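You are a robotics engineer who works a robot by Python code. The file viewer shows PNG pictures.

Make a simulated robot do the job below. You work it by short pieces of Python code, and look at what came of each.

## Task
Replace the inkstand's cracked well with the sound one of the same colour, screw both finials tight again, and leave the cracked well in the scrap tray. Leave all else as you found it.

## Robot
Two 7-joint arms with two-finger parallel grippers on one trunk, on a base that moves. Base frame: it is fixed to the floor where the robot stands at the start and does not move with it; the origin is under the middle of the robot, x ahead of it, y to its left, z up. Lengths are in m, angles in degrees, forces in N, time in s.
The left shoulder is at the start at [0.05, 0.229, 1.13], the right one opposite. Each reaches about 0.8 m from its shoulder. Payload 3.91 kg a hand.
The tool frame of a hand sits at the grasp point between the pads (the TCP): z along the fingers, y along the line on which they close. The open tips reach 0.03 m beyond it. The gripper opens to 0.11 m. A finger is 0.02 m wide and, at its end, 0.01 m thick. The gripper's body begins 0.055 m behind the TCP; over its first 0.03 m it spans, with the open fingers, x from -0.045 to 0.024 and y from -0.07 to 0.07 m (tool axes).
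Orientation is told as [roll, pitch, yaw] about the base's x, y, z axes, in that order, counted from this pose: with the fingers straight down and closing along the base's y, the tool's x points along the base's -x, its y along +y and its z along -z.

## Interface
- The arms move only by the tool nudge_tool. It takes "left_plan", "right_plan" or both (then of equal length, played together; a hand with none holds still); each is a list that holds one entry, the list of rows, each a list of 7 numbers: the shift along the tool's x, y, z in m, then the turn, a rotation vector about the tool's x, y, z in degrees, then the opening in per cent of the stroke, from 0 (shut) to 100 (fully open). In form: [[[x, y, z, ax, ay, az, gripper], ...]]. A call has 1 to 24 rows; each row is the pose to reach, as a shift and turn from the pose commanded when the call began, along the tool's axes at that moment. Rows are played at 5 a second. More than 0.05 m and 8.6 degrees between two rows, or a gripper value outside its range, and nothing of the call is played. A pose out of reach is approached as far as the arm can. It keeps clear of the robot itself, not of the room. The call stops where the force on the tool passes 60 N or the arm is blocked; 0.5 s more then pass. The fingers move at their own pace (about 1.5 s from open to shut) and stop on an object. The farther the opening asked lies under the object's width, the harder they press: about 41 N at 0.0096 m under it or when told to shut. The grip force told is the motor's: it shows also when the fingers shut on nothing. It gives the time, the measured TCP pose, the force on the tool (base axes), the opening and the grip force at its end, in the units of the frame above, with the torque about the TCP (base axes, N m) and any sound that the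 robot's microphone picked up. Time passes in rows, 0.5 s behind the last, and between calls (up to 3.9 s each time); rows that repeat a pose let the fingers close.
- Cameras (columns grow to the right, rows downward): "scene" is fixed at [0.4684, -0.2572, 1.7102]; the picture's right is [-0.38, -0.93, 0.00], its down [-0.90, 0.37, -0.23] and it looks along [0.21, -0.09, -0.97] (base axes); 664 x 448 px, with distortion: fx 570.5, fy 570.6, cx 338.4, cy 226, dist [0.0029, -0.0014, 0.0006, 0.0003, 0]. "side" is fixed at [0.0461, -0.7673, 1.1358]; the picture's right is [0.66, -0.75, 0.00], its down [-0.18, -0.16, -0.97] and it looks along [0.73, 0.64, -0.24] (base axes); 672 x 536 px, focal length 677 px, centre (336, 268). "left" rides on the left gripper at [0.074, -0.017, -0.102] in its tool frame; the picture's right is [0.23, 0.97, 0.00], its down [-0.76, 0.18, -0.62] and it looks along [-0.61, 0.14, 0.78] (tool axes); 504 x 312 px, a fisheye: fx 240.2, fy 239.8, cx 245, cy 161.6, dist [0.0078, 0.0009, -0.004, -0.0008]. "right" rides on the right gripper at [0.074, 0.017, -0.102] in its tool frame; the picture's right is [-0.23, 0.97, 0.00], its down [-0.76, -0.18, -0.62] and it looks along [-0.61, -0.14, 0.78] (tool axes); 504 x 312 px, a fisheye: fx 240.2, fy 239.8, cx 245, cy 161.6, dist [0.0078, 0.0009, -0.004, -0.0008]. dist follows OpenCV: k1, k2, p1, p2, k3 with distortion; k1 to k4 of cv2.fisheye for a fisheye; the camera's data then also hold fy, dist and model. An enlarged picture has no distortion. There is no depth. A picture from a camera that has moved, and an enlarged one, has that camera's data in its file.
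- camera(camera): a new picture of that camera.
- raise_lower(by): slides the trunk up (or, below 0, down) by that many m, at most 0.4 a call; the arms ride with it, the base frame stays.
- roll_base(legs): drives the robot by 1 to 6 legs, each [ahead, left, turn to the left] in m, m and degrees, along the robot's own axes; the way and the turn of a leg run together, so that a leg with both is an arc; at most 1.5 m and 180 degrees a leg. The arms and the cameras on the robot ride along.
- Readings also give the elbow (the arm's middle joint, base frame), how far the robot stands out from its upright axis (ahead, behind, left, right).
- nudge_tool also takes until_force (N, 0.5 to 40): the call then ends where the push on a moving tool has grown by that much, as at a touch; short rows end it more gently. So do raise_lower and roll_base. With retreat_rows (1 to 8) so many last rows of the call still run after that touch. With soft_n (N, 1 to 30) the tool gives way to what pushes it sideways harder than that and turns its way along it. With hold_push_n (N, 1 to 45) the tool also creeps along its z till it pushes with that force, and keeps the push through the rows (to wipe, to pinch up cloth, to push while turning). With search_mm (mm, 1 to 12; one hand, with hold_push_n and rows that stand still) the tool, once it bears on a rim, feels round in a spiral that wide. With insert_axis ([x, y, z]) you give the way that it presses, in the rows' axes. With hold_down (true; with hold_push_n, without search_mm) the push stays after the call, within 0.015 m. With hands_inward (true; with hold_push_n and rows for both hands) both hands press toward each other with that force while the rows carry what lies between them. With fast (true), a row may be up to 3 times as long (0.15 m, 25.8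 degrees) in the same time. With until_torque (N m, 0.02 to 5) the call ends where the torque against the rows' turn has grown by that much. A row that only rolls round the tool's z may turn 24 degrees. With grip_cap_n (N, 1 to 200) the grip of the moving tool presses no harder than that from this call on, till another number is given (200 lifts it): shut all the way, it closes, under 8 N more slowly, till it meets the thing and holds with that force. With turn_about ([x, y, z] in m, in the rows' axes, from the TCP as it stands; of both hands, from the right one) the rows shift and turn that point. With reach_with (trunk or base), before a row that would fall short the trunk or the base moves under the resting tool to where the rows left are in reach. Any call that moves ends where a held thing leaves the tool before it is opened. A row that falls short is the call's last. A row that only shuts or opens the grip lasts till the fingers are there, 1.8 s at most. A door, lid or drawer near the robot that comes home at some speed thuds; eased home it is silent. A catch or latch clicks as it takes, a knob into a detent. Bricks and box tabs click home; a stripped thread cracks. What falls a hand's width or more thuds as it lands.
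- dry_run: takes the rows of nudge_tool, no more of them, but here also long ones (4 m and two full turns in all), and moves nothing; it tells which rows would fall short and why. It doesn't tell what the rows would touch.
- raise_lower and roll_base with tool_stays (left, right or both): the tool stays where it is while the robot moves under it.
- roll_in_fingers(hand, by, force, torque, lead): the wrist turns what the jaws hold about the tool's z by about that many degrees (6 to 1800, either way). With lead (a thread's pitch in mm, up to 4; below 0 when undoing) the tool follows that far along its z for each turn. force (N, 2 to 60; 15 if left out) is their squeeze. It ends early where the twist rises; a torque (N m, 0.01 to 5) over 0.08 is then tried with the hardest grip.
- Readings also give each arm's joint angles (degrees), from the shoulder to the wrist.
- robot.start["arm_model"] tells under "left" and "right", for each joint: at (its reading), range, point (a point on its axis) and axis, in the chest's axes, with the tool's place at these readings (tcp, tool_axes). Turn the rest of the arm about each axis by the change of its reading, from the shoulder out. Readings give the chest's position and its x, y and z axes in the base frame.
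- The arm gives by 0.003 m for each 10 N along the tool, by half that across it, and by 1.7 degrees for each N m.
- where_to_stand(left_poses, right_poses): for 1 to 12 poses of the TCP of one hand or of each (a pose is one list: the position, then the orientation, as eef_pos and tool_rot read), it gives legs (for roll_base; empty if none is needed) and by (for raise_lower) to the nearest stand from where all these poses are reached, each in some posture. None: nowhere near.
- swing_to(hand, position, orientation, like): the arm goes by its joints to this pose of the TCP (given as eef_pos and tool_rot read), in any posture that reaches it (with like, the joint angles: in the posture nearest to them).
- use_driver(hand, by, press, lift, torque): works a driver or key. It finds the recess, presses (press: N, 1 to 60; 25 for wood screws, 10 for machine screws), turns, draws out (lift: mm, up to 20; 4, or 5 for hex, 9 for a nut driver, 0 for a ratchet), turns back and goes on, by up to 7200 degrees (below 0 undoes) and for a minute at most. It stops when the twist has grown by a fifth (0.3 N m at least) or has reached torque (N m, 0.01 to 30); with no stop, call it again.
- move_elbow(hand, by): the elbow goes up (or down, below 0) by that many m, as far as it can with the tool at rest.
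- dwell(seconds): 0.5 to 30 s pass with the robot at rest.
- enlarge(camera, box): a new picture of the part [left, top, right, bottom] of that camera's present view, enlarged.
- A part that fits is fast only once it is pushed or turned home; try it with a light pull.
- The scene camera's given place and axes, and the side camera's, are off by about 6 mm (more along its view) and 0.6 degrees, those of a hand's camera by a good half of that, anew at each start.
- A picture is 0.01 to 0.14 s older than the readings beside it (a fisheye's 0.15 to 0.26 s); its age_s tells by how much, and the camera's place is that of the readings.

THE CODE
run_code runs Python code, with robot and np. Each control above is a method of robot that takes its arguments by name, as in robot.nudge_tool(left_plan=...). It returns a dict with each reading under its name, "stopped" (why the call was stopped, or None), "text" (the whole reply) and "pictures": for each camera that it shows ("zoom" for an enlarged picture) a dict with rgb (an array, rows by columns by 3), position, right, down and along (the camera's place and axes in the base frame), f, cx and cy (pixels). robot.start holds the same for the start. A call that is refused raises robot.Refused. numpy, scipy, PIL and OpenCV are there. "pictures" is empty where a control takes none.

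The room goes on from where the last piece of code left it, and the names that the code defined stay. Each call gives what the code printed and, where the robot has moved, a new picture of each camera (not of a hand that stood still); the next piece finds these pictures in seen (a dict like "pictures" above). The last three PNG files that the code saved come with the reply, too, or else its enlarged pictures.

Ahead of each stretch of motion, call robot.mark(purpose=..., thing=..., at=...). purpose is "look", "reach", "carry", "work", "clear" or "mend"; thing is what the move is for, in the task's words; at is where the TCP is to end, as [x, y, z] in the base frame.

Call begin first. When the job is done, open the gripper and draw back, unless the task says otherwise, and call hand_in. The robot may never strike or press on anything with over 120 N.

Request:
begin()

```text
The code runs in /workdir/runs/start0.
clock: 0.0
left_eef_pos: [0.4114, -0.0616, 1.0888]
left_tool_rot: [0.1, 0.0, 0.0]
left_force: [-0.3, 0.6, -0.2]
left_torque: [0.04, -0.01, -0.02]
left_grip_width: 0.1101
left_finger_force: 0.0
left_joint angles: [95.2, 0.0, -68.2, 81.6, 92.2, -112.3, 83.1]
left_elbow: [0.3585, 0.2091, 1.1644]
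right_eef_pos: [0.3607, -0.4489, 1.0412]
right_tool_rot: [0.1, 0.1, 0.0]
right_force: [-0.3, -1.4, -0.1]
right_torque: [0.03, -0.02, -0.02]
right_grip_width: 0.11
right_finger_force: 0.0
right_joint angles: [-1.5, 104.6, 9.1, 107.3, 106.2, -92.7, 19.1]
right_elbow: [0.0711, -0.5276, 1.2114]
trunk travel left (down, up): [-0.35, 0.153]
robot x, y, heading: [0.0008, 0.0025, -0.0]
stands out: [0.457, 0.295, 0.295, 0.593]
chest position: [0.0002, -0.0002, 1.1312]
chest axes: [[1.0, 0.0, 0.0], [0.0, 1.0, 0.0], [0.0, 0.0, 1.0]]
at 0 s; pictures: scene, right, left, side
```

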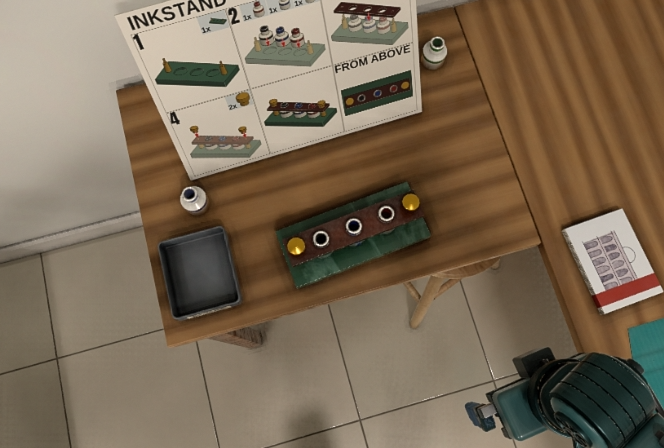

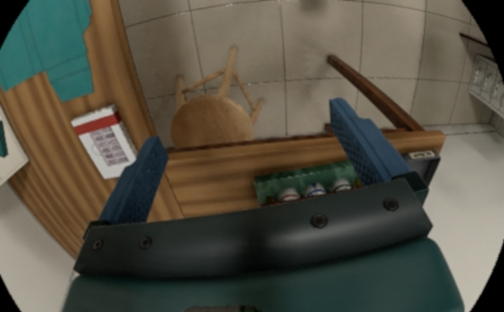

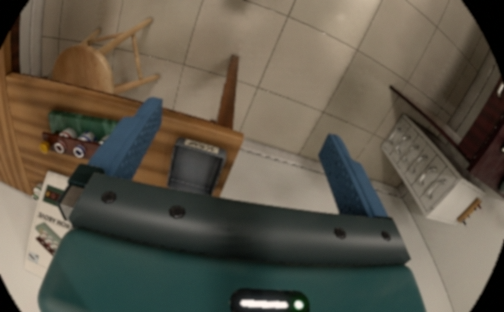

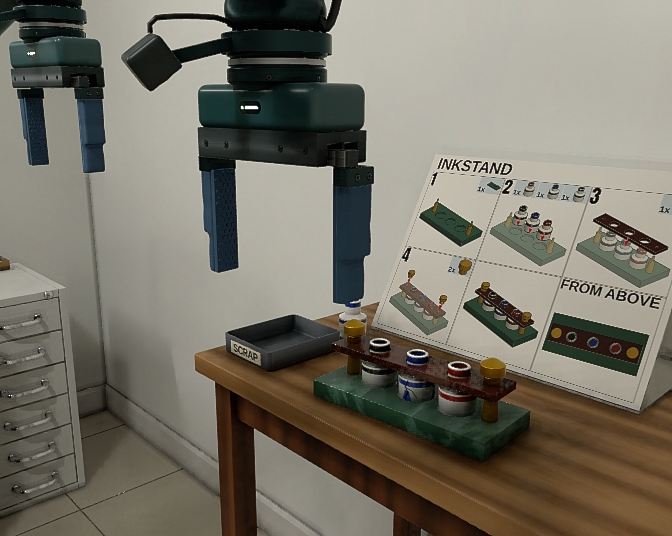

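```python
from PIL import Image
import cv2
def sv(p,name):
    Image.fromarray(p['rgb']).save(name)
a=robot.enlarge(camera='scene',box=[260,165,450,300]); sv(a['pictures']['zoom'],'a.png')
b=robot.enlarge(camera='side',box=[300,290,545,470]); sv(b['pictures']['zoom'],'b.png')
c=robot.enlarge(camera='side',box=[370,140,672,420]); sv(c['pictures']['zoom'],'c.png')
for k in (a,b,c):
    z=k['pictures']['zoom']; print({kk:(v.shape if kk=='rgb' else v) for kk,v in z.items()})
print(robot.start.keys()); print(robot.start['arm_model'])
print(a['text'])
```

```text
{'position': array([ 0.4684, -0.2572,  1.7102]), 'right': array([-0.3795, -0.9252,  0.    ]), 'down': array([-0.9004,  0.3693, -0.23  ]), 'along': array([ 0.2128, -0.0873, -0.9732]), 'f': 1889.6, 'cx': 277.1, 'cy': 201.9, 'age_s': 0.024, 'rgb': (447, 664, 3)}
{'position': array([ 0.0461, -0.7673,  1.1358]), 'right': array([ 0.657 , -0.7539,  0.    ]), 'down': array([-0.1832, -0.1597, -0.97  ]), 'along': array([ 0.7313,  0.6373, -0.243 ]), 'f': 1856.0, 'cx': 98.7, 'cy': -39.2, 'age_s': 0.032, 'rgb': (536, 672, 3)}
{'position': array([ 0.0461, -0.7673,  1.1358]), 'right': array([ 0.657 , -0.7539,  0.    ]), 'down': array([-0.1832, -0.1597, -0.97  ]), 'along': array([ 0.7313,  0.6373, -0.243 ]), 'f': 1295.3, 'cx': 28.8, 'cy': 245.0, 'age_s': 0.032, 'rgb': (536, 672, 3)}
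dict_keys(['stopped', 'text', 'clock', 'left_eef_pos', 'left_tool_rot', 'left_force', 'left_torque', 'left_grip_width', 'left_finger_force', 'left_joint angles', 'left_elbow', 'right_eef_pos', 'right_tool_rot', 'right_force', 'right_torque', 'right_grip_width', 'right_finger_force', 'right_joint angles', 'right_elbow', 'trunk travel left (down, up)', 'robot x, y, heading', 'stands out', 'chest position', 'chest axes', 'pictures', 'arm_model'])
{'left': {'at': [95.17, 0.03, -68.22, 81.61, 92.22, -112.29, 83.05], 'range': [[-66.0, 170.0], [-23.0, 147.0], [-147.0, 147.0], [2.0, 144.0], [-164.0, 164.0], [-115.0, 115.0], [-172.0, 172.0]], 'point': [[0.05, 0.1646, 0.0], [0.05, 0.229, 0.0], [0.1426, 0.229, 0.0084], [0.3581, 0.2106, 0.0353], [0.3887, 0.1251, 0.0724], [0.4117, -0.0623, 0.1496], [0.4117, -0.0622, 0.0946]], 'axis': [[0.0, -1.0, 0.0], [-0.09, 0.0, 0.9959], [-0.9959, -0.0005, -0.09], [0.0838, -0.371, -0.9248], [-0.1128, 0.9186, -0.3787], [-0.9926, -0.1216, 0.0007], [0.0007, -0.0005, 1.0]], 'slides': [False, False, False, False, False, False, False], 'tcp': [0.4116, -0.0622, -0.0404], 'tool_axes': [[-1.0, -0.0006, 0.0007], [-0.0006, 1.0, 0.0005], [-0.0007, 0.0005, -1.0]]}, 'right': {'at': [-1.48, 104.62, 9.13, 107.34, 106.21, -92.68, 19.07], 'range': [[-66.0, 170.0], [-23.0, 147.0], [-147.0, 147.0], [2.0, 144.0], [-164.0, 164.0], [-115.0, 115.0], [-172.0, 172.0]], 'point': [[0.05, -0.1646, 0.0], [0.05, -0.229, 0.0], [0.0506, -0.319, 0.0235], [0.0718, -0.5282, 0.0808], [0.1685, -0.515, 0.0909], [0.3611, -0.4484, 0.1004], [0.3611, -0.4484, 0.0454]], 'axis': [[0.0, -1.0, 0.0], [-0.9997, 0.0, 0.0259], [0.0065, -0.9676, 0.2523], [-0.1339, 0.2492, 0.9591], [0.944, 0.3267, 0.0469], [0.327, -0.945, 0.0001], [0.0002, 0.0, -1.0]], 'slides': [False, False, False, False, False, False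, False], 'tcp': [0.3611, -0.4484, -0.0896], 'tool_axes': [[-1.0, -0.0003, -0.0002], [-0.0003, 1.0, 0.0], [0.0002, 0.0, -1.0]]}}
3.31 times; it has an f, cx and cy of its own
at 0 s; pictures: a.png, b.png, c.png
```

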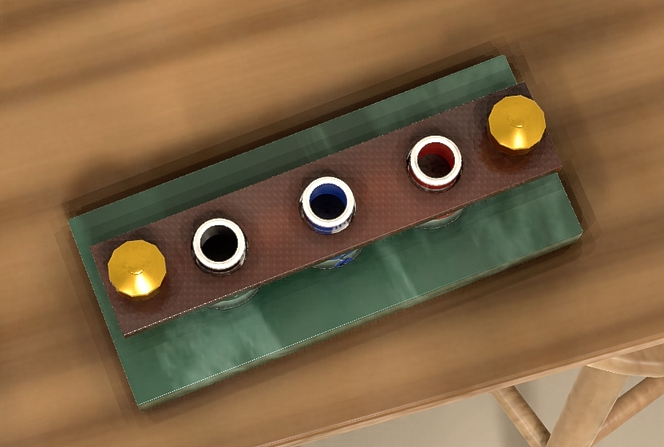

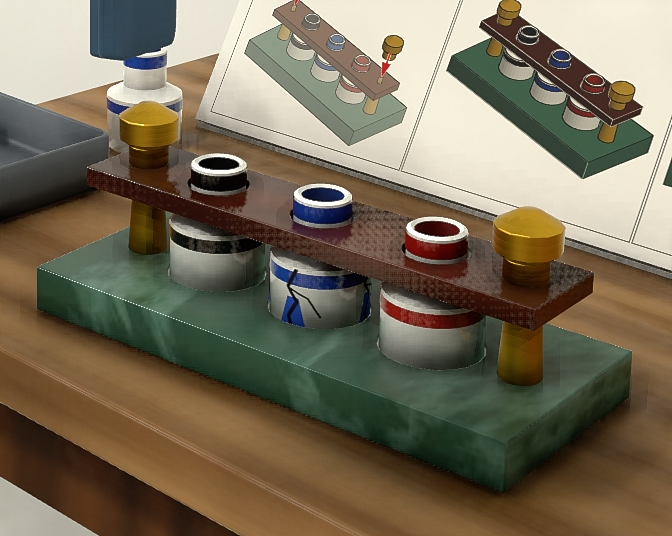

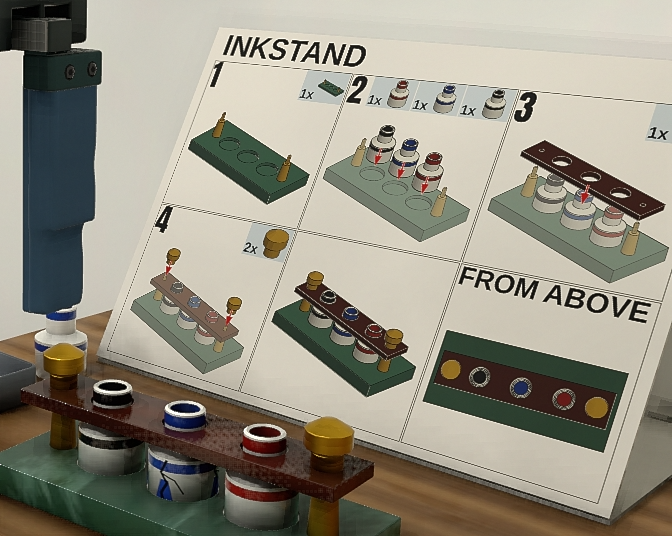

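```python
a=robot.enlarge(camera='scene',box=[150,165,260,245]); sv(a['pictures']['zoom'],'a.png')
b=robot.enlarge(camera='scene',box=[380,15,490,95]); sv(b['pictures']['zoom'],'b.png')
c=robot.enlarge(camera='scene',box=[110,0,430,200]); sv(c['pictures']['zoom'],'c.png')
```

```text
at 0 s; pictures: a.png, b.png, c.png
```

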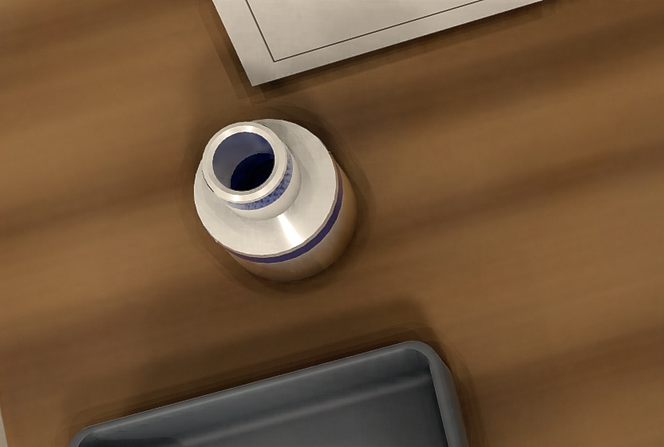

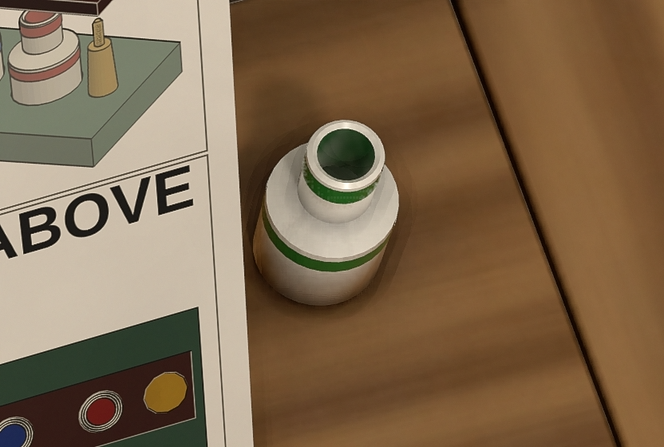

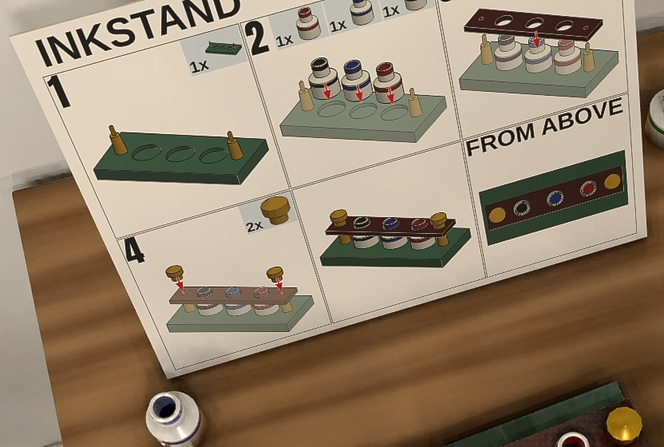

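```python
a=robot.enlarge(camera='side',box=[315,295,425,385]); sv(a['pictures']['zoom'],'a.png')
b=robot.enlarge(camera='side',box=[425,345,537,435]); sv(b['pictures']['zoom'],'b.png')
c=robot.enlarge(camera='side',box=[560,190,672,290]); sv(c['pictures']['zoom'],'c.png')
```

```text
at 0 s; pictures: a.png, b.png, c.png
```

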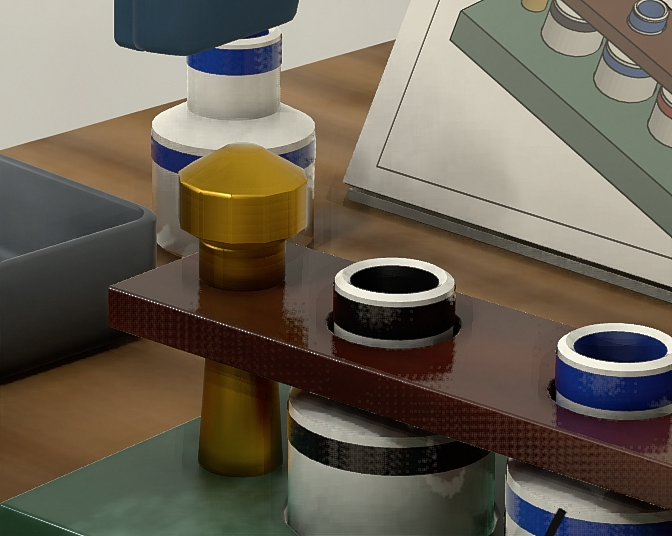

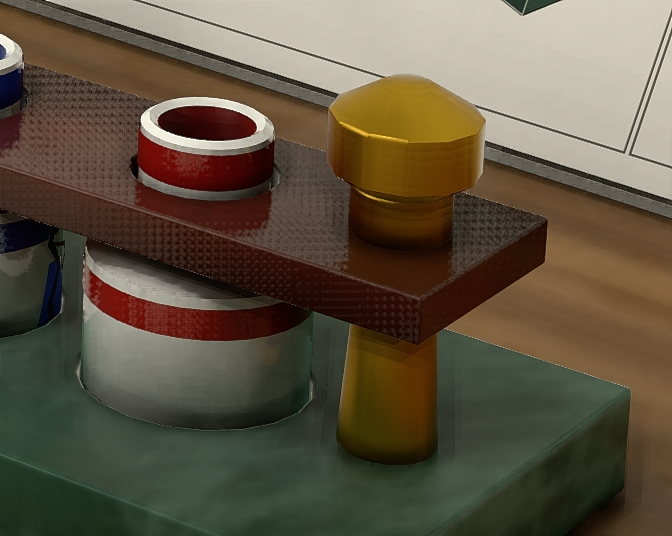

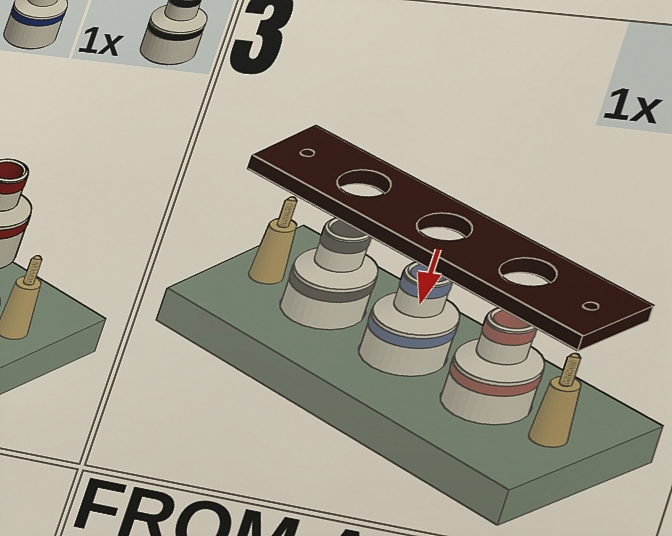

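```python
SC=dict(position=np.array([0.4684,-0.2572,1.7102]),right=np.array([-0.3795,-0.9252,0.]),down=np.array([-0.9004,0.3693,-0.23]),along=np.array([0.2128,-0.0873,-0.9732]))
SD=dict(position=np.array([0.0461,-0.7673,1.1358]),right=np.array([0.657,-0.7539,0.]),down=np.array([-0.1832,-0.1597,-0.97]),along=np.array([0.7313,0.6373,-0.243]))
def ray(c,u,v):
    d=c['right']*(u-c['cx'])/c['f']+c['down']*(v-c['cy'])/c['f']+c['along']
    return np.array(c['position']),d/np.linalg.norm(d)
def proj(c,P):
    d=np.array(P)-c['position']; z=d@c['along']
    return np.stack([c['cx']+c['f']*(d@c['right'])/z,c['cy']+c['f']*(d@c['down'])/z],-1)
def tri(*rs):
    A=np.zeros((3,3));b=np.zeros(3)
    for o,d in rs:
        M=np.eye(3)-np.outer(d,d);A+=M;b+=M@o
    P=np.linalg.solve(A,b)
    return P,[np.linalg.norm(np.cross(P-o,d)) for o,d in rs]
def onz(c,u,v,z):
    o,d=ray(c,u,v);return o+d*(z-o[2])/d[2]
A=dict(SC,f=1889.6,cx=277.1,cy=201.9);B=dict(SD,f=1856.,cx=98.7,cy=-39.2)
pts={'finL':((136.5,268),(147,102)),'finR':((517,122),(529,208)),'black':((218.5,243.5),(219,162)),'blue':((327.5,202),(323,193)),'red':((435.5,160.5),(437,226)),
'plNL':((125,335),(87,168)),'plNR':((561,171),(534,311)),'plFR':((525,83),(593,272)),'bNL':((137,405),(37,267)),'bNR':((582,235),(504,443)),'bFR':((503,54),(632,351))}
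np.set_printoptions(precision=4,suppress=True,linewidth=160)
for k,(p,q) in pts.items():
    print(k,*tri(ray(A,*p),ray(B,*q)))
for k in ('scene','side','left','right'):
    print(k,{kk:(v.shape if kk=='rgb' else v) for kk,v in robot.start['pictures'][k].items()})
a=robot.enlarge(camera='side',box=[185,90,385,320]); sv(a['pictures']['zoom'],'a.png'); Z1=a['pictures']['zoom']
b=robot.enlarge(camera='scene',box=[450,330,664,448]); sv(b['pictures']['zoom'],'b.png'); Z2=b['pictures']['zoom']
c=robot.enlarge(camera='side',box=[0,50,150,190]); sv(c['pictures']['zoom'],'c.png'); Z3=c['pictures']['zoom']
for z in (Z1,Z2,Z3): print(z['f'],z['cx'],z['cy'])
```

```text
finL [ 0.6497 -0.2647  0.8738] [np.float64(0.0038453602449830546), np.float64(0.003845360244983436)]
finR [ 0.6476 -0.4531  0.8726] [np.float64(0.00499962232629822), np.float64(0.004999622326298085)]
black [ 0.6503 -0.3045  0.8549] [np.float64(0.00419900261819205), np.float64(0.004199002618192107)]
blue [ 0.6494 -0.3591  0.8546] [np.float64(0.004419437056803089), np.float64(0.00441943705680304)]
red [ 0.6486 -0.4138  0.8547] [np.float64(0.00455715203385579), np.float64(0.004557152033855857)]
plNL [ 0.6283 -0.2482  0.8447] [np.float64(0.0036032060154368353), np.float64(0.0036032060154367884)]
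plNR [ 0.6239 -0.4694  0.8435] [np.float64(0.005257149309232103), np.float64(0.005257149309232305)]
plFR [ 0.6695 -0.4707  0.8444] [np.float64(0.004664303032308299), np.float64(0.004664303032308262)]
bNL [ 0.6023 -0.241   0.8037] [np.float64(0.004062590127161154), np.float64(0.004062590127161206)]
bNR [ 0.5973 -0.4748  0.8031] [np.float64(0.004766775533461899), np.float64(0.004766775533461725)]
bFR [ 0.6971 -0.4767  0.8031] [np.float64(0.004665562776293217), np.float64(0.004665562776293342)]
scene {'position': array([ 0.4684, -0.2572,  1.7102]), 'right': array([-0.3795, -0.9252,  0.    ]), 'down': array([-0.9004,  0.3693, -0.23  ]), 'along': array([ 0.2128, -0.0873, -0.9732]), 'f': 570.5, 'cx': 338.4, 'cy': 226.0, 'fy': 570.6, 'dist': array([ 0.0029, -0.0014,  0.0006,  0.0003,  0.    ]), 'model': 'radial', 'age_s': 0.024, 'rgb': (448, 664, 3)}
side {'position': array([ 0.0461, -0.7673,  1.1358]), 'right': array([ 0.657 , -0.7539,  0.    ]), 'down': array([-0.1832, -0.1597, -0.97  ]), 'along': array([ 0.7313,  0.6373, -0.243 ]), 'f': 676.7, 'cx': 336.0, 'cy': 268.0, 'age_s': 0.032, 'rgb': (536, 672, 3)}
left {'position': array([ 0.3367, -0.0767,  1.1915]), 'right': array([-0.2281,  0.9736,  0.0003]), 'down': array([0.762 , 0.1783, 0.6226]), 'along': array([ 0.6062,  0.1422, -0.7825]), 'f': 240.2, 'cx': 245.0, 'cy': 161.6, 'fy': 239.8, 'dist': array([ 0.0078,  0.0009, -0.004 , -0.0008]), 'model': 'fisheye', 'age_s': 0.187, 'rgb': (312, 504, 3)}
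right {'position': array([ 0.2878, -0.4332,  1.1408]), 'right': array([ 0.2273,  0.9738, -0.0007]), 'down': array([ 0.7623, -0.1775,  0.6223]), 'along': array([ 0.606 , -0.1419, -0.7827]), 'f': 240.2, 'cx': 245.0, 'cy': 161.6, 'fy': 239.8, 'dist': array([ 0.0078,  0.0009, -0.004 , -0.0008]), 'model': 'fisheye', 'age_s': 0.237, 'rgb': (312, 504, 3)}
1576.9 454.9 414.8
1773.4 -346.5 -262.8
2590.6 1286.4 834.6
at 0 s; pictures: a.png, b.png, c.png
```

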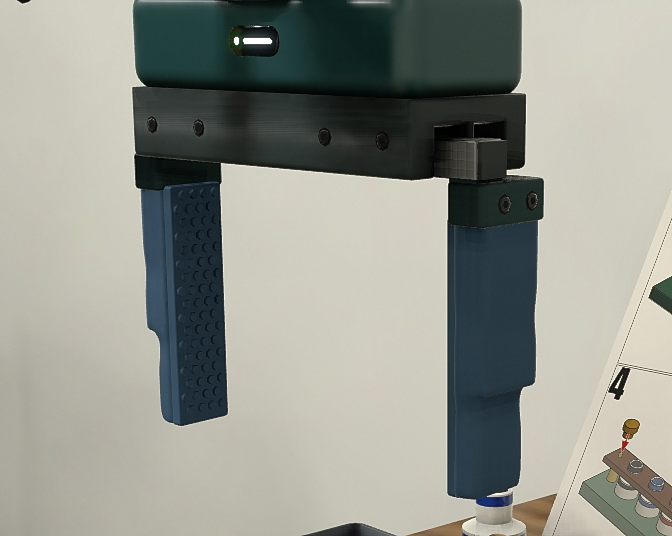

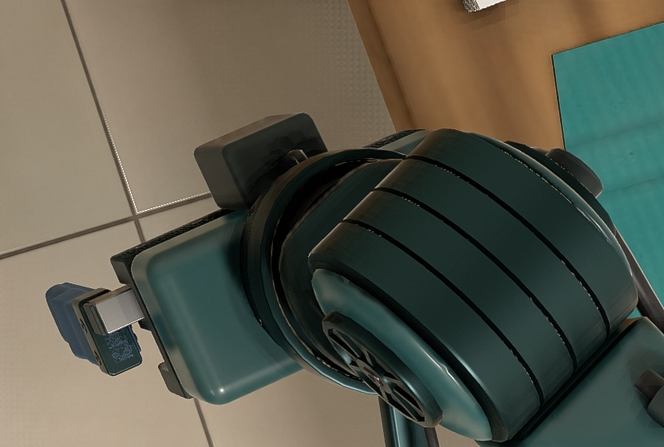

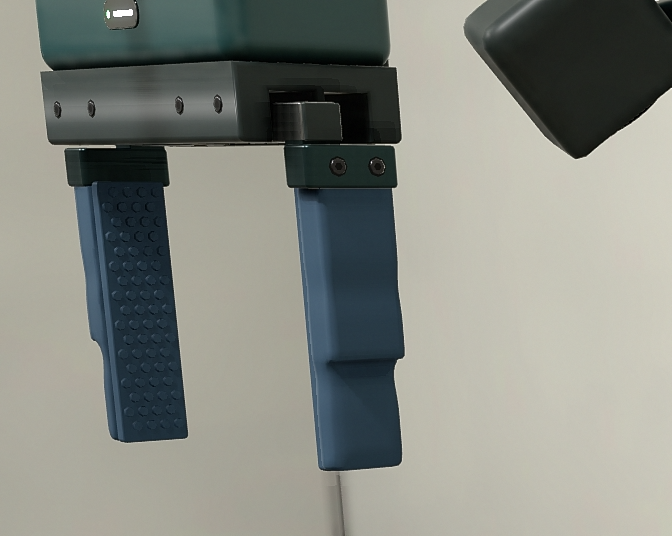

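```python
from scipy.spatial.transform import Rotation as Rot
R0=np.diag([-1.,1,-1])
def Rm(rpy): return Rot.from_euler('xyz',rpy,degrees=True).as_matrix()@R0
def rpy(R): return Rot.from_matrix(R@R0.T).as_euler('xyz',degrees=True)
def tp(r,h,p): return np.array(r[h+'_eef_pos'])+np.array(p)@Rm(r[h+'_tool_rot']).T
S=robot.start
for Z,h in ((Z1,'right'),(Z3,'left'),(Z2,'right')):
    print(h,proj(Z,tp(S,h,[[.01,.055,.03],[-.01,.055,.03],[.01,-.055,.03],[.01,-.065,.03],[-.01,-.065,.03],[.01,.065,.03],[-.01,.065,.03]])).round(1).tolist())
sc=S['pictures']['scene']; sd=S['pictures']['side']
zt=0.781
for k,p,z in [('tblNL',(167,346),zt),('tblNR',(540,243),zt),('tblFL',(117,92),zt),('tblFR',(455,8),zt),('t2edge',(588,355),zt),('cardL',(191,179),zt),('cardR',(422,113),zt),
  ('trayNL',(172,321),zt+.025),('trayNR',(243,301),zt+.025),('trayFL',(157,243),zt+.025),('trayFR',(225,225),zt+.025),('spare',(189.5,191.8),zt+.06),('stoolfoot',(415,326),0),('stoolseat',(465,275),.45),('leg',(262,345),0),('book',(563,230),zt+.02)]:
    print(k,onz(sc,*p,z))
a=robot.enlarge(camera='side',box=[400,190,490,262]); sv(a['pictures']['zoom'],'a.png')
b=robot.enlarge(camera='scene',box=[140,210,270,335]); sv(b['pictures']['zoom'],'b.png')
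c=robot.enlarge(camera='side',box=[190,290,380,400]); sv(c['pictures']['zoom'],'c.png')
```

```text
right [[193.3, 431.9], [241.8, 420.1], [460.4, 501.2], [489.2, 508.7], [536.3, 492.2], [172.7, 426.5], [221.3, 415.0]]
left [[132.2, 454.5], [197.6, 449.5], [325.4, 482.5], [345.0, 485.3], [413.1, 479.1], [116.4, 452.3], [181.6, 447.3]]
right [[108.4, 312.3], [85.5, 261.1], [368.5, 197.6], [391.8, 187.4], [367.4, 137.7], [84.4, 322.9], [61.6, 271.5]]
tblNL [ 0.5934 -0.0131  0.781 ]
tblNR [ 0.5176 -0.6395  0.781 ]
tblFL [ 1.0462 -0.0702  0.781 ]
tblFR [ 0.9715 -0.6954  0.781 ]
t2edge [ 0.3263 -0.6275  0.781 ]
cardL [ 0.8433 -0.1391  0.781 ]
cardR [ 0.8045 -0.5537  0.781 ]
trayNL [ 0.6235 -0.039   0.806 ]
trayNR [ 0.6107 -0.1527  0.806 ]
trayFL [ 0.7513 -0.0562  0.806 ]
trayFR [ 0.7378 -0.168   0.806 ]
spare [ 0.7998 -0.1376  0.841 ]
stoolfoot [ 0.4752 -0.5049  0.    ]
stoolseat [ 0.5334 -0.5883  0.45  ]
leg [ 0.5954 -0.0669  0.    ]
book [ 0.5216 -0.6759  0.801 ]
at 0 s; pictures: a.png, b.png, c.png
```

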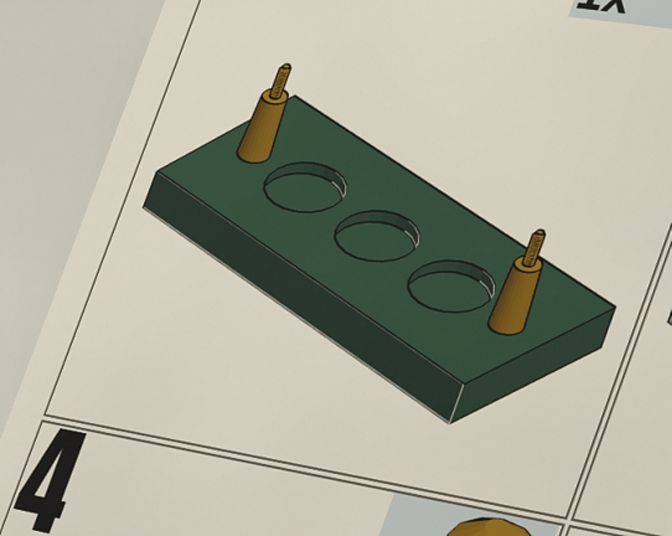

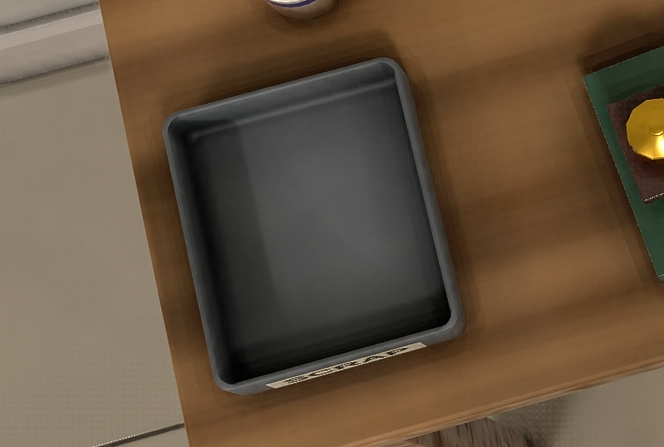

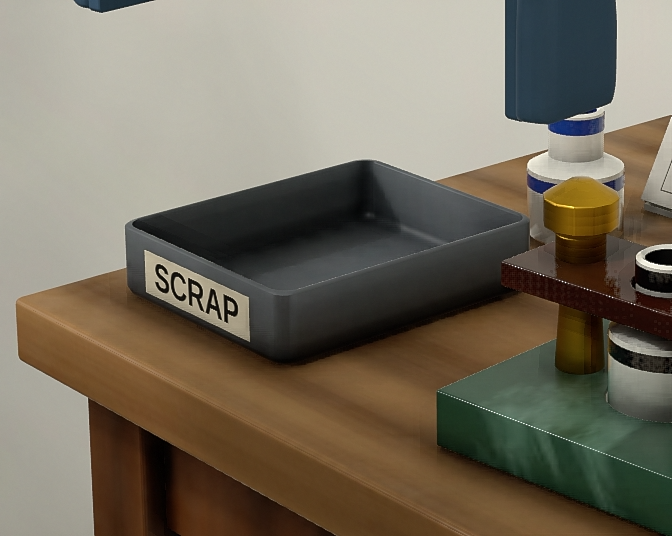

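```python
from scipy.optimize import least_squares
AM=S['arm_model']
def fk(h,q):
    m=AM[h];R=np.eye(3);t=np.zeros(3);pts=[]
    for i in range(7):
        a=np.array(m['axis'][i]);a=a/np.linalg.norm(a);p=np.array(m['point'][i])
        pts.append(R@p+t)
        Ri=Rot.from_rotvec(a*np.radians(q[i]-m['at'][i])).as_matrix()
        t=R@(p-Ri@p)+t;R=R@Ri
    return R@np.array(m['tcp'])+t,R@np.array(m['tool_axes']).T,pts
def ik(h,P,R,q0):
    m=AM[h];lo,hi=np.array(m['range']).T
    def f(q):
        p,r,_=fk(h,q);return np.r_[(p-P)*1000,Rot.from_matrix(r@R.T).as_rotvec()*300,(q-q0)*0.005]
    s=least_squares(f,np.clip(q0,lo+1,hi-1),bounds=(lo,hi));return s.x,np.linalg.norm(s.fun[:6])
def test(bx,by,th,cz=1.131):
    Rb=Rot.from_euler('z',th,degrees=True).as_matrix();o=np.array([bx,by,cz])
    for h,n,P,yaw in [('left','finL',(0.65,-.265,.887),-15),('left','well',(0.649,-.359,.868),-15),('left','tray',(0.68,-.10,.83),-15),('left','spare',(0.8,-.138,.85),-15),('right','finR',(0.648,-.453,.887),0),('right','plate',(0.649,-.359,.864),90),('right','plate',(0.649,-.359,.864),-90),('right','park',(0.65,-.53,.82),0)]:
        q,e=ik(h,Rb.T@(np.array(P)-o),Rb.T@Rm([0,0,yaw]),np.array(AM[h]['at']))
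        print(h,n,yaw,q.round(0),round(e,1),'elbow',(Rb@fk(h,q)[2][3]+o).round(2))
test(.19,-.2,-12)
print(robot.where_to_stand(left_poses=[[.65,-.265,.887,0,0,-15],[.649,-.359,.868,0,0,-15],[.8,-.138,.85,0,0,-15]],right_poses=[[.648,-.453,.887,0,0,0],[.649,-.359,.864,0,0,90]]))
def zoom(cam,box):
    return robot.enlarge(camera=cam,box=[float(x) for x in box])['pictures']['zoom']
def zoomP(cam,P,w=None):
    c=S['pictures'][cam];u,v=proj(c,P);H,W=c['rgb'].shape[:2]
    w=w or W/6;hh=w*H/W
    return zoom(cam,[u-w/2,v-hh/2,u+w/2,v+hh/2])
Z0={}
for n,P in dict(L=(.65,-.29,.85),M=(.65,-.359,.85),R=(.648,-.43,.85),spare=(.8,-.138,.82)).items():
    for cam in ('scene','side'): Z0[cam,n]=zoomP(cam,P)
sv(Z0['scene','L'],'a.png');sv(Z0['scene','R'],'b.png');sv(Z0['side','M'],'c.png')
for k,z in Z0.items(): print(k,z['f'],z['cx'],z['cy'])
```

```text
left finL -15 [ 76.  18. -82.  90.  77. -94.  67.] 0.0 elbow [0.59 0.03 1.06]
left well -15 [ 77.   0. -85.  69.  76. -90.  65.] 0.0 elbow [ 0.58 -0.07  1.06]
left tray -15 [ 69.  45. -83. 100.  74. -85.  52.] 0.0 elbow [0.54 0.17 1.05]
left spare -15 [ 76.  26. -81.  62.  77. -86.  33.] 0.0 elbow [0.58 0.07 1.06]
right finR 0 [-66. 147.  49.  98. 108. -58.  42.] 36.4 elbow [ 0.4  -0.64  1.23]
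right plate 90 [-66. 147.  52. 108. 103. -53. -37.] 96.9 elbow [ 0.4  -0.64  1.23]
right plate -90 [-66. 147.  52. 108. 103. -53. 143.] 96.8 elbow [ 0.4  -0.64  1.23]
right park 0 [-66. 147.  34.  93. 113. -46.  29.] 40.8 elbow [ 0.4  -0.64  1.22]
{'stopped': None, 'text': 'legs: [[0.3, -0.225, 0.0]]\nby: 0.0', 'legs': [[0.3, -0.225, 0.0]], 'by': 0.0, 'pictures': {}}
('scene', 'L') 3414.1 481.7 137.0
('side', 'L') 4056.9 152.5 -181.7
('scene', 'M') 3417.8 234.2 235.8
('side', 'M') 4060.0 -132.0 -265.7
('scene', 'R') 3414.1 -19.7 329.7
('side', 'R') 4060.0 -454.8 -365.9
('scene', 'spare') 3414.1 1202.0 406.8
('side', 'spare') 4060.0 253.8 0.7
at 0 s; pictures: scene, side, a.png, b.png, c.png
```

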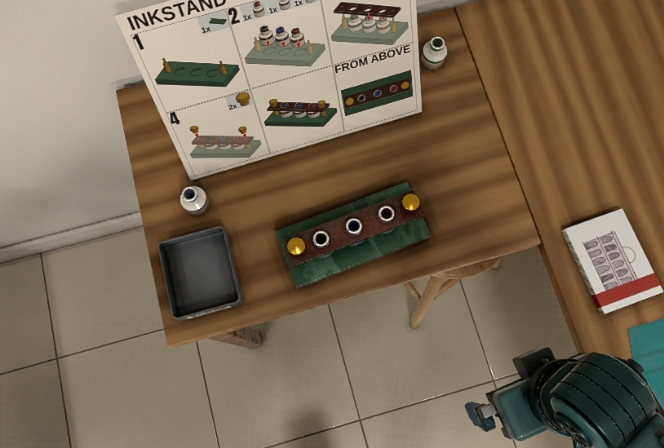

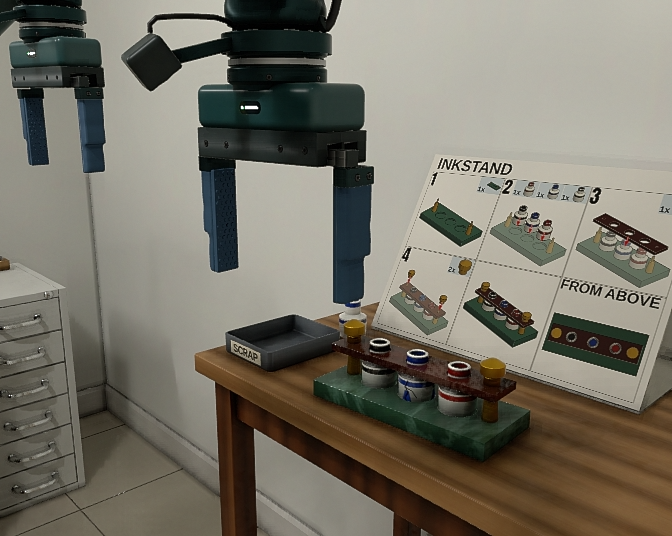

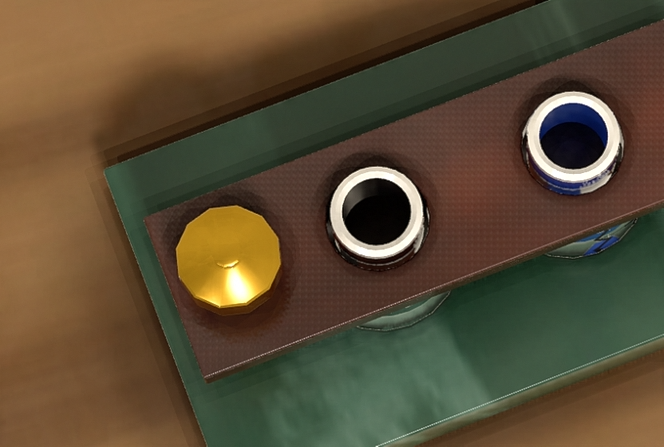

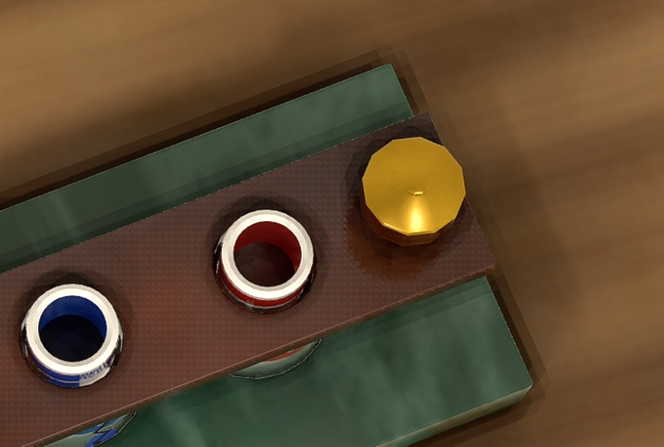

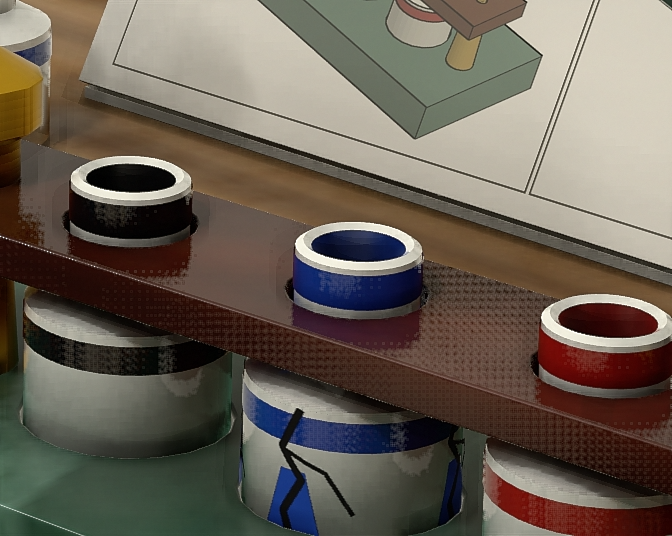

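```python
from PIL import ImageDraw
def tile(ims,name,cols=2):
    ims=[i['rgb'] if isinstance(i,dict) else i for i in ims]
    H=max(i.shape[0] for i in ims);W=max(i.shape[1] for i in ims);rows=-(-len(ims)//cols)
    T=np.zeros((H*rows,W*cols,3),np.uint8)
    for k,i in enumerate(ims): T[k//cols*H:k//cols*H+i.shape[0],k%cols*W:k%cols*W+i.shape[1]]=i
    Image.fromarray(T).save(name)
def gam(z,g=0.6): return (255*(z['rgb']/255.)**g).astype(np.uint8)
F0={}
F0['Rf']=zoom('side',[170,210,282,299.3]);F0['Rn']=zoom('side',[295,240,407,329.3]);F0['L']=zoom('side',[8,110,120,199.3])
for n,k in zip('abc',F0): Image.fromarray(gam(F0[k])).save(n+'.png');print(k,F0[k]['f'],F0[k]['cx'],F0[k]['cy'])
Rb=Rot.from_euler('z',-12,degrees=True).as_matrix();o=np.array([.19,-.2,1.131])
for q0 in ([70,20,80,90,-77,-94,-60],[70,20,80,90,77,-94,0],[60,60,60,100,100,-92,19]):
  for P,yaw in (((0.648,-.453,.887),0),((0.649,-.359,.864),90),((0.649,-.359,.864),-90)):
    q,e=ik('right',Rb.T@(np.array(P)-o),Rb.T@Rm([0,0,yaw]),np.array(q0,float));print(q.round(0),round(e,1),(Rb@fk('right',q)[2][3]+o).round(2))
```

```text
Rf 4060.0 996.0 348.1
Rn 4060.0 246.0 168.1
L 4060.0 1968.0 948.1
[ 112.  -23.  147.   72. -128.  -64.  -38.] 74.7 [ 0.48 -0.38  1.22]
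[  32.  -23.   -6.   84.  -18. -115.  -93.] 36.3 [ 0.38 -0.35  0.9 ]
[  81.  -22.  108.    2. -111.  -93.   98.] 118.8 [ 0.49 -0.4   1.08]
[  52.   22.  -42.   90.   51. -115.   32.] 0.0 [ 0.4  -0.59  0.96]
[  49.    9.  -45.   87.   43. -115.  -52.] 0.0 [ 0.42 -0.52  0.94]
[  49.    9.  -45.   87.   43. -115.  128.] 0.0 [ 0.42 -0.52  0.94]
[  52.   22.  -42.   90.   51. -115.   32.] 0.0 [ 0.4  -0.59  0.96]
[  55.   14.  -55.   87.   53. -109.  -46.] 0.0 [ 0.43 -0.55  0.97]
[  49.    9.  -45.   87.   43. -115.  128.] 0.0 [ 0.42 -0.52  0.94]
at 0 s; pictures: a.png, b.png, c.png
```

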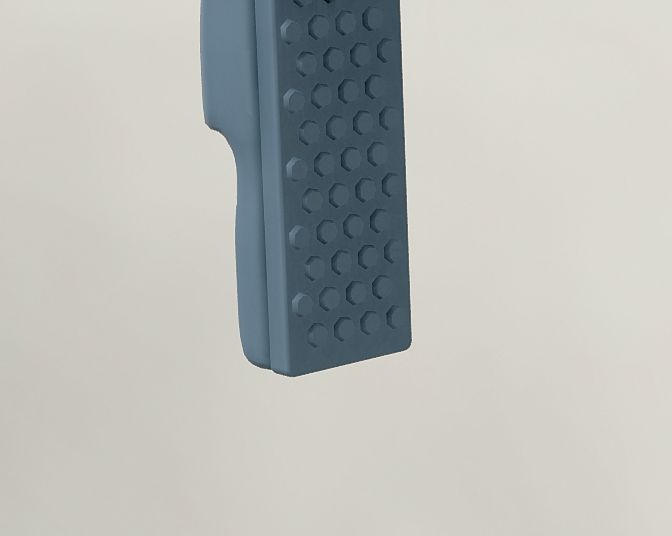

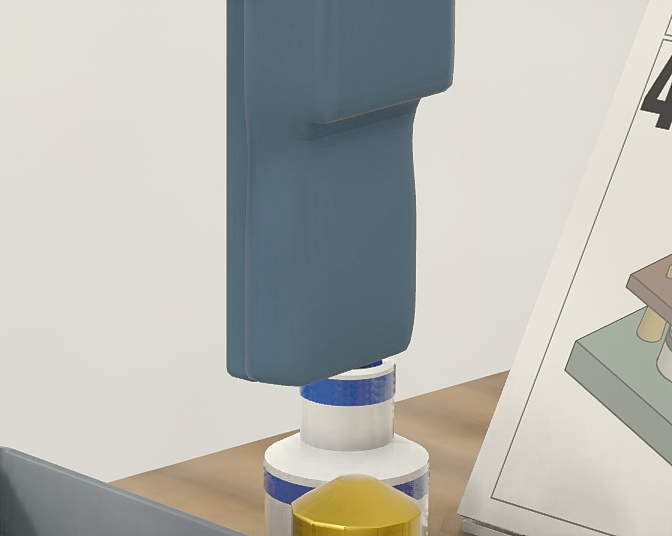

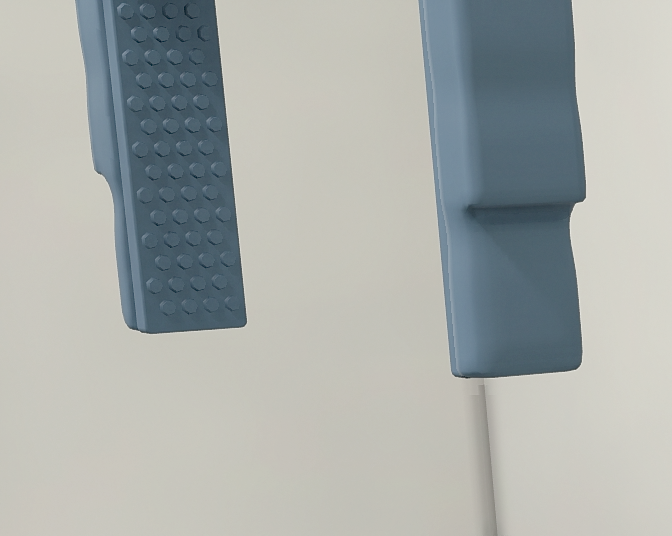

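```python
robot.mark(purpose='reach',thing='inkstand',at=[0.58,-0.345,1.089])
r=robot.roll_base(legs=[[0.21,-0.18,-12]])
print(r['text'])
```

```text
clock: 2.4
left_eef_pos: [0.5785, -0.3455, 1.0886]
left_tool_rot: [-0.1, 0.1, -12.1]
left_force: [0.7, -0.7, -0.1]
left_torque: [-0.04, 0.0, 0.0]
left_grip_width: 0.1101
left_finger_force: 0.1
left_joint angles: [95.2, 0.0, -68.2, 81.6, 92.2, -112.3, 83.1]
left_elbow: [0.5826, -0.0673, 1.1683]
right_eef_pos: [0.4484, -0.7115, 1.0402]
right_tool_rot: [0.0, -0.1, -12.0]
right_force: [-0.2, -0.8, 0.1]
right_torque: [-0.01, 0.0, 0.03]
right_grip_width: 0.11
right_finger_force: 0.1
right_joint angles: [-1.5, 104.6, 9.1, 107.3, 106.2, -92.7, 19.1]
right_elbow: [0.1469, -0.7292, 1.2113]
trunk travel left (down, up): [-0.35, 0.153]
robot x, y, heading: [0.1894, -0.2007, -11.9]
stands out: [0.457, 0.295, 0.295, 0.593]
chest position: [0.1882, -0.1986, 1.1302]
chest axes: [[0.9778, -0.2094, -0.0002], [0.2094, 0.9778, 0.0003], [0.0001, -0.0003, 1.0]]
at 2 s; pictures: scene, right, left, side
```

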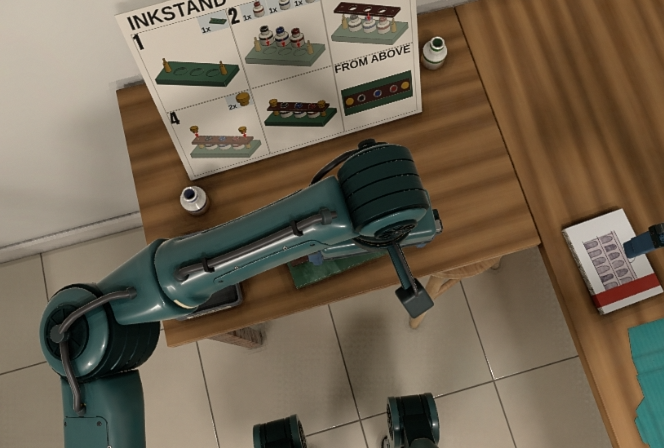

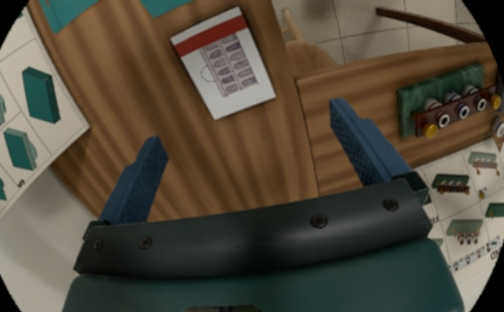

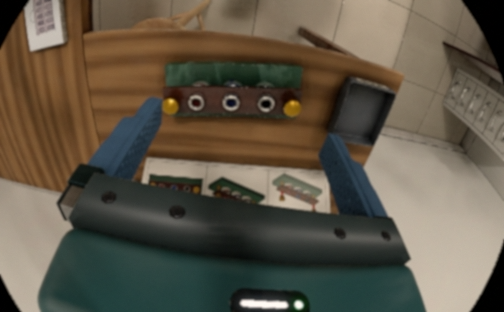

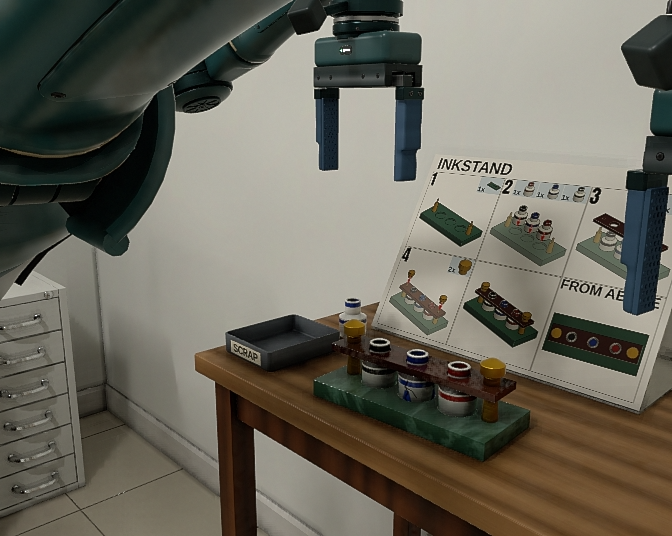

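```python
R1=r
F1={}
F1['L']=zoom('side',[310,110,422,199.3]);F1['R']=zoom('side',[560,240,672,329.3]);F1['Rs']=zoom('scene',[553.4,210,664,284.6])
for n,k in zip('abc',F1): Image.fromarray(gam(F1[k])).save(n+'.png');print(k,F1[k]['f'],F1[k]['cx'],F1[k]['cy'])
```

```text
L 4060.0 156.0 948.1
R 4060.0 -1344.0 168.1
Rs 3421.6 -1287.3 96.2
at 2 s; pictures: a.png, b.png, c.png
```

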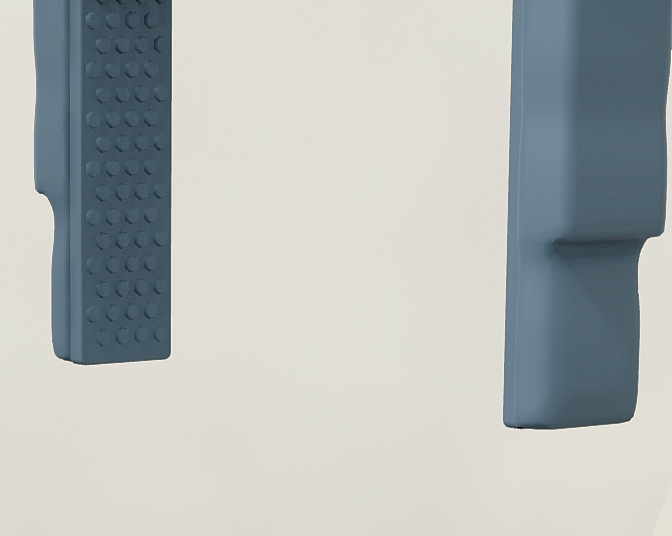

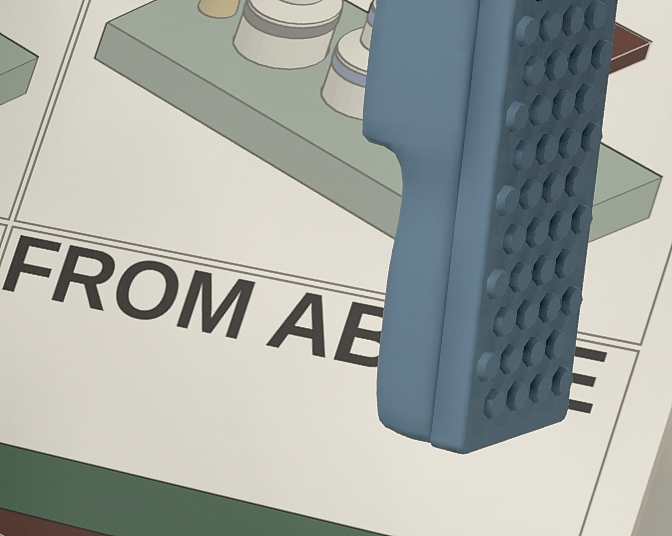

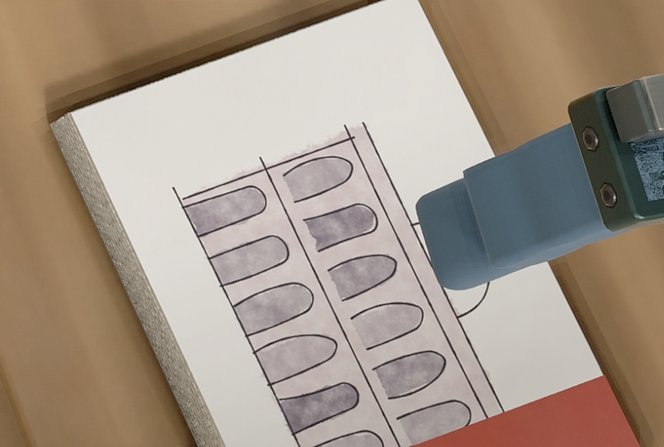

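```python
H1={}
H1['ink']=zoom('left',[150,45,315,147]);H1['f1']=zoom('left',[105,85,189,137]);H1['f2']=zoom('left',[295,120,379,172])
for n,k in zip('abc',H1): Image.fromarray(gam(H1[k])).save(n+'.png');print(k,{kk:(v.shape if kk=='rgb' else v) for kk,v in H1[k].items()})
print({kk:(v.shape if kk=='rgb' else v) for kk,v in seen['left'].items()})
```

```text
ink {'position': array([ 0.5029, -0.3463,  1.1915]), 'right': array([-0.0196,  0.9998,  0.0009]), 'down': array([0.7817, 0.0148, 0.6236]), 'along': array([ 0.6235,  0.0129, -0.7818]), 'f': 644.5, 'cx': 293.4, 'cy': 452.0, 'age_s': 0.166, 'rgb': (504, 504, 3)}
f1 {'position': array([ 0.5029, -0.3463,  1.1915]), 'right': array([-0.0196,  0.9998,  0.0009]), 'down': array([0.7817, 0.0148, 0.6236]), 'along': array([ 0.6235,  0.0129, -0.7818]), 'f': 1129.5, 'cx': 772.9, 'cy': 523.1, 'age_s': 0.166, 'rgb': (504, 504, 3)}
f2 {'position': array([ 0.5029, -0.3463,  1.1915]), 'right': array([-0.0196,  0.9998,  0.0009]), 'down': array([0.7817, 0.0148, 0.6236]), 'along': array([ 0.6235,  0.0129, -0.7818]), 'f': 1205.5, 'cx': -254.8, 'cy': 340.6, 'age_s': 0.166, 'rgb': (504, 504, 3)}
{'position': array([ 0.5029, -0.3463,  1.1915]), 'right': array([-0.0196,  0.9998,  0.0009]), 'down': array([0.7817, 0.0148, 0.6236]), 'along': array([ 0.6235,  0.0129, -0.7818]), 'f': 240.2, 'cx': 245.0, 'cy': 161.6, 'fy': 239.8, 'dist': array([ 0.0078,  0.0009, -0.004 , -0.0008]), 'model': 'fisheye', 'age_s': 0.166, 'rgb': (312, 504, 3)}
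at 2 s; pictures: a.png, b.png, c.png
```

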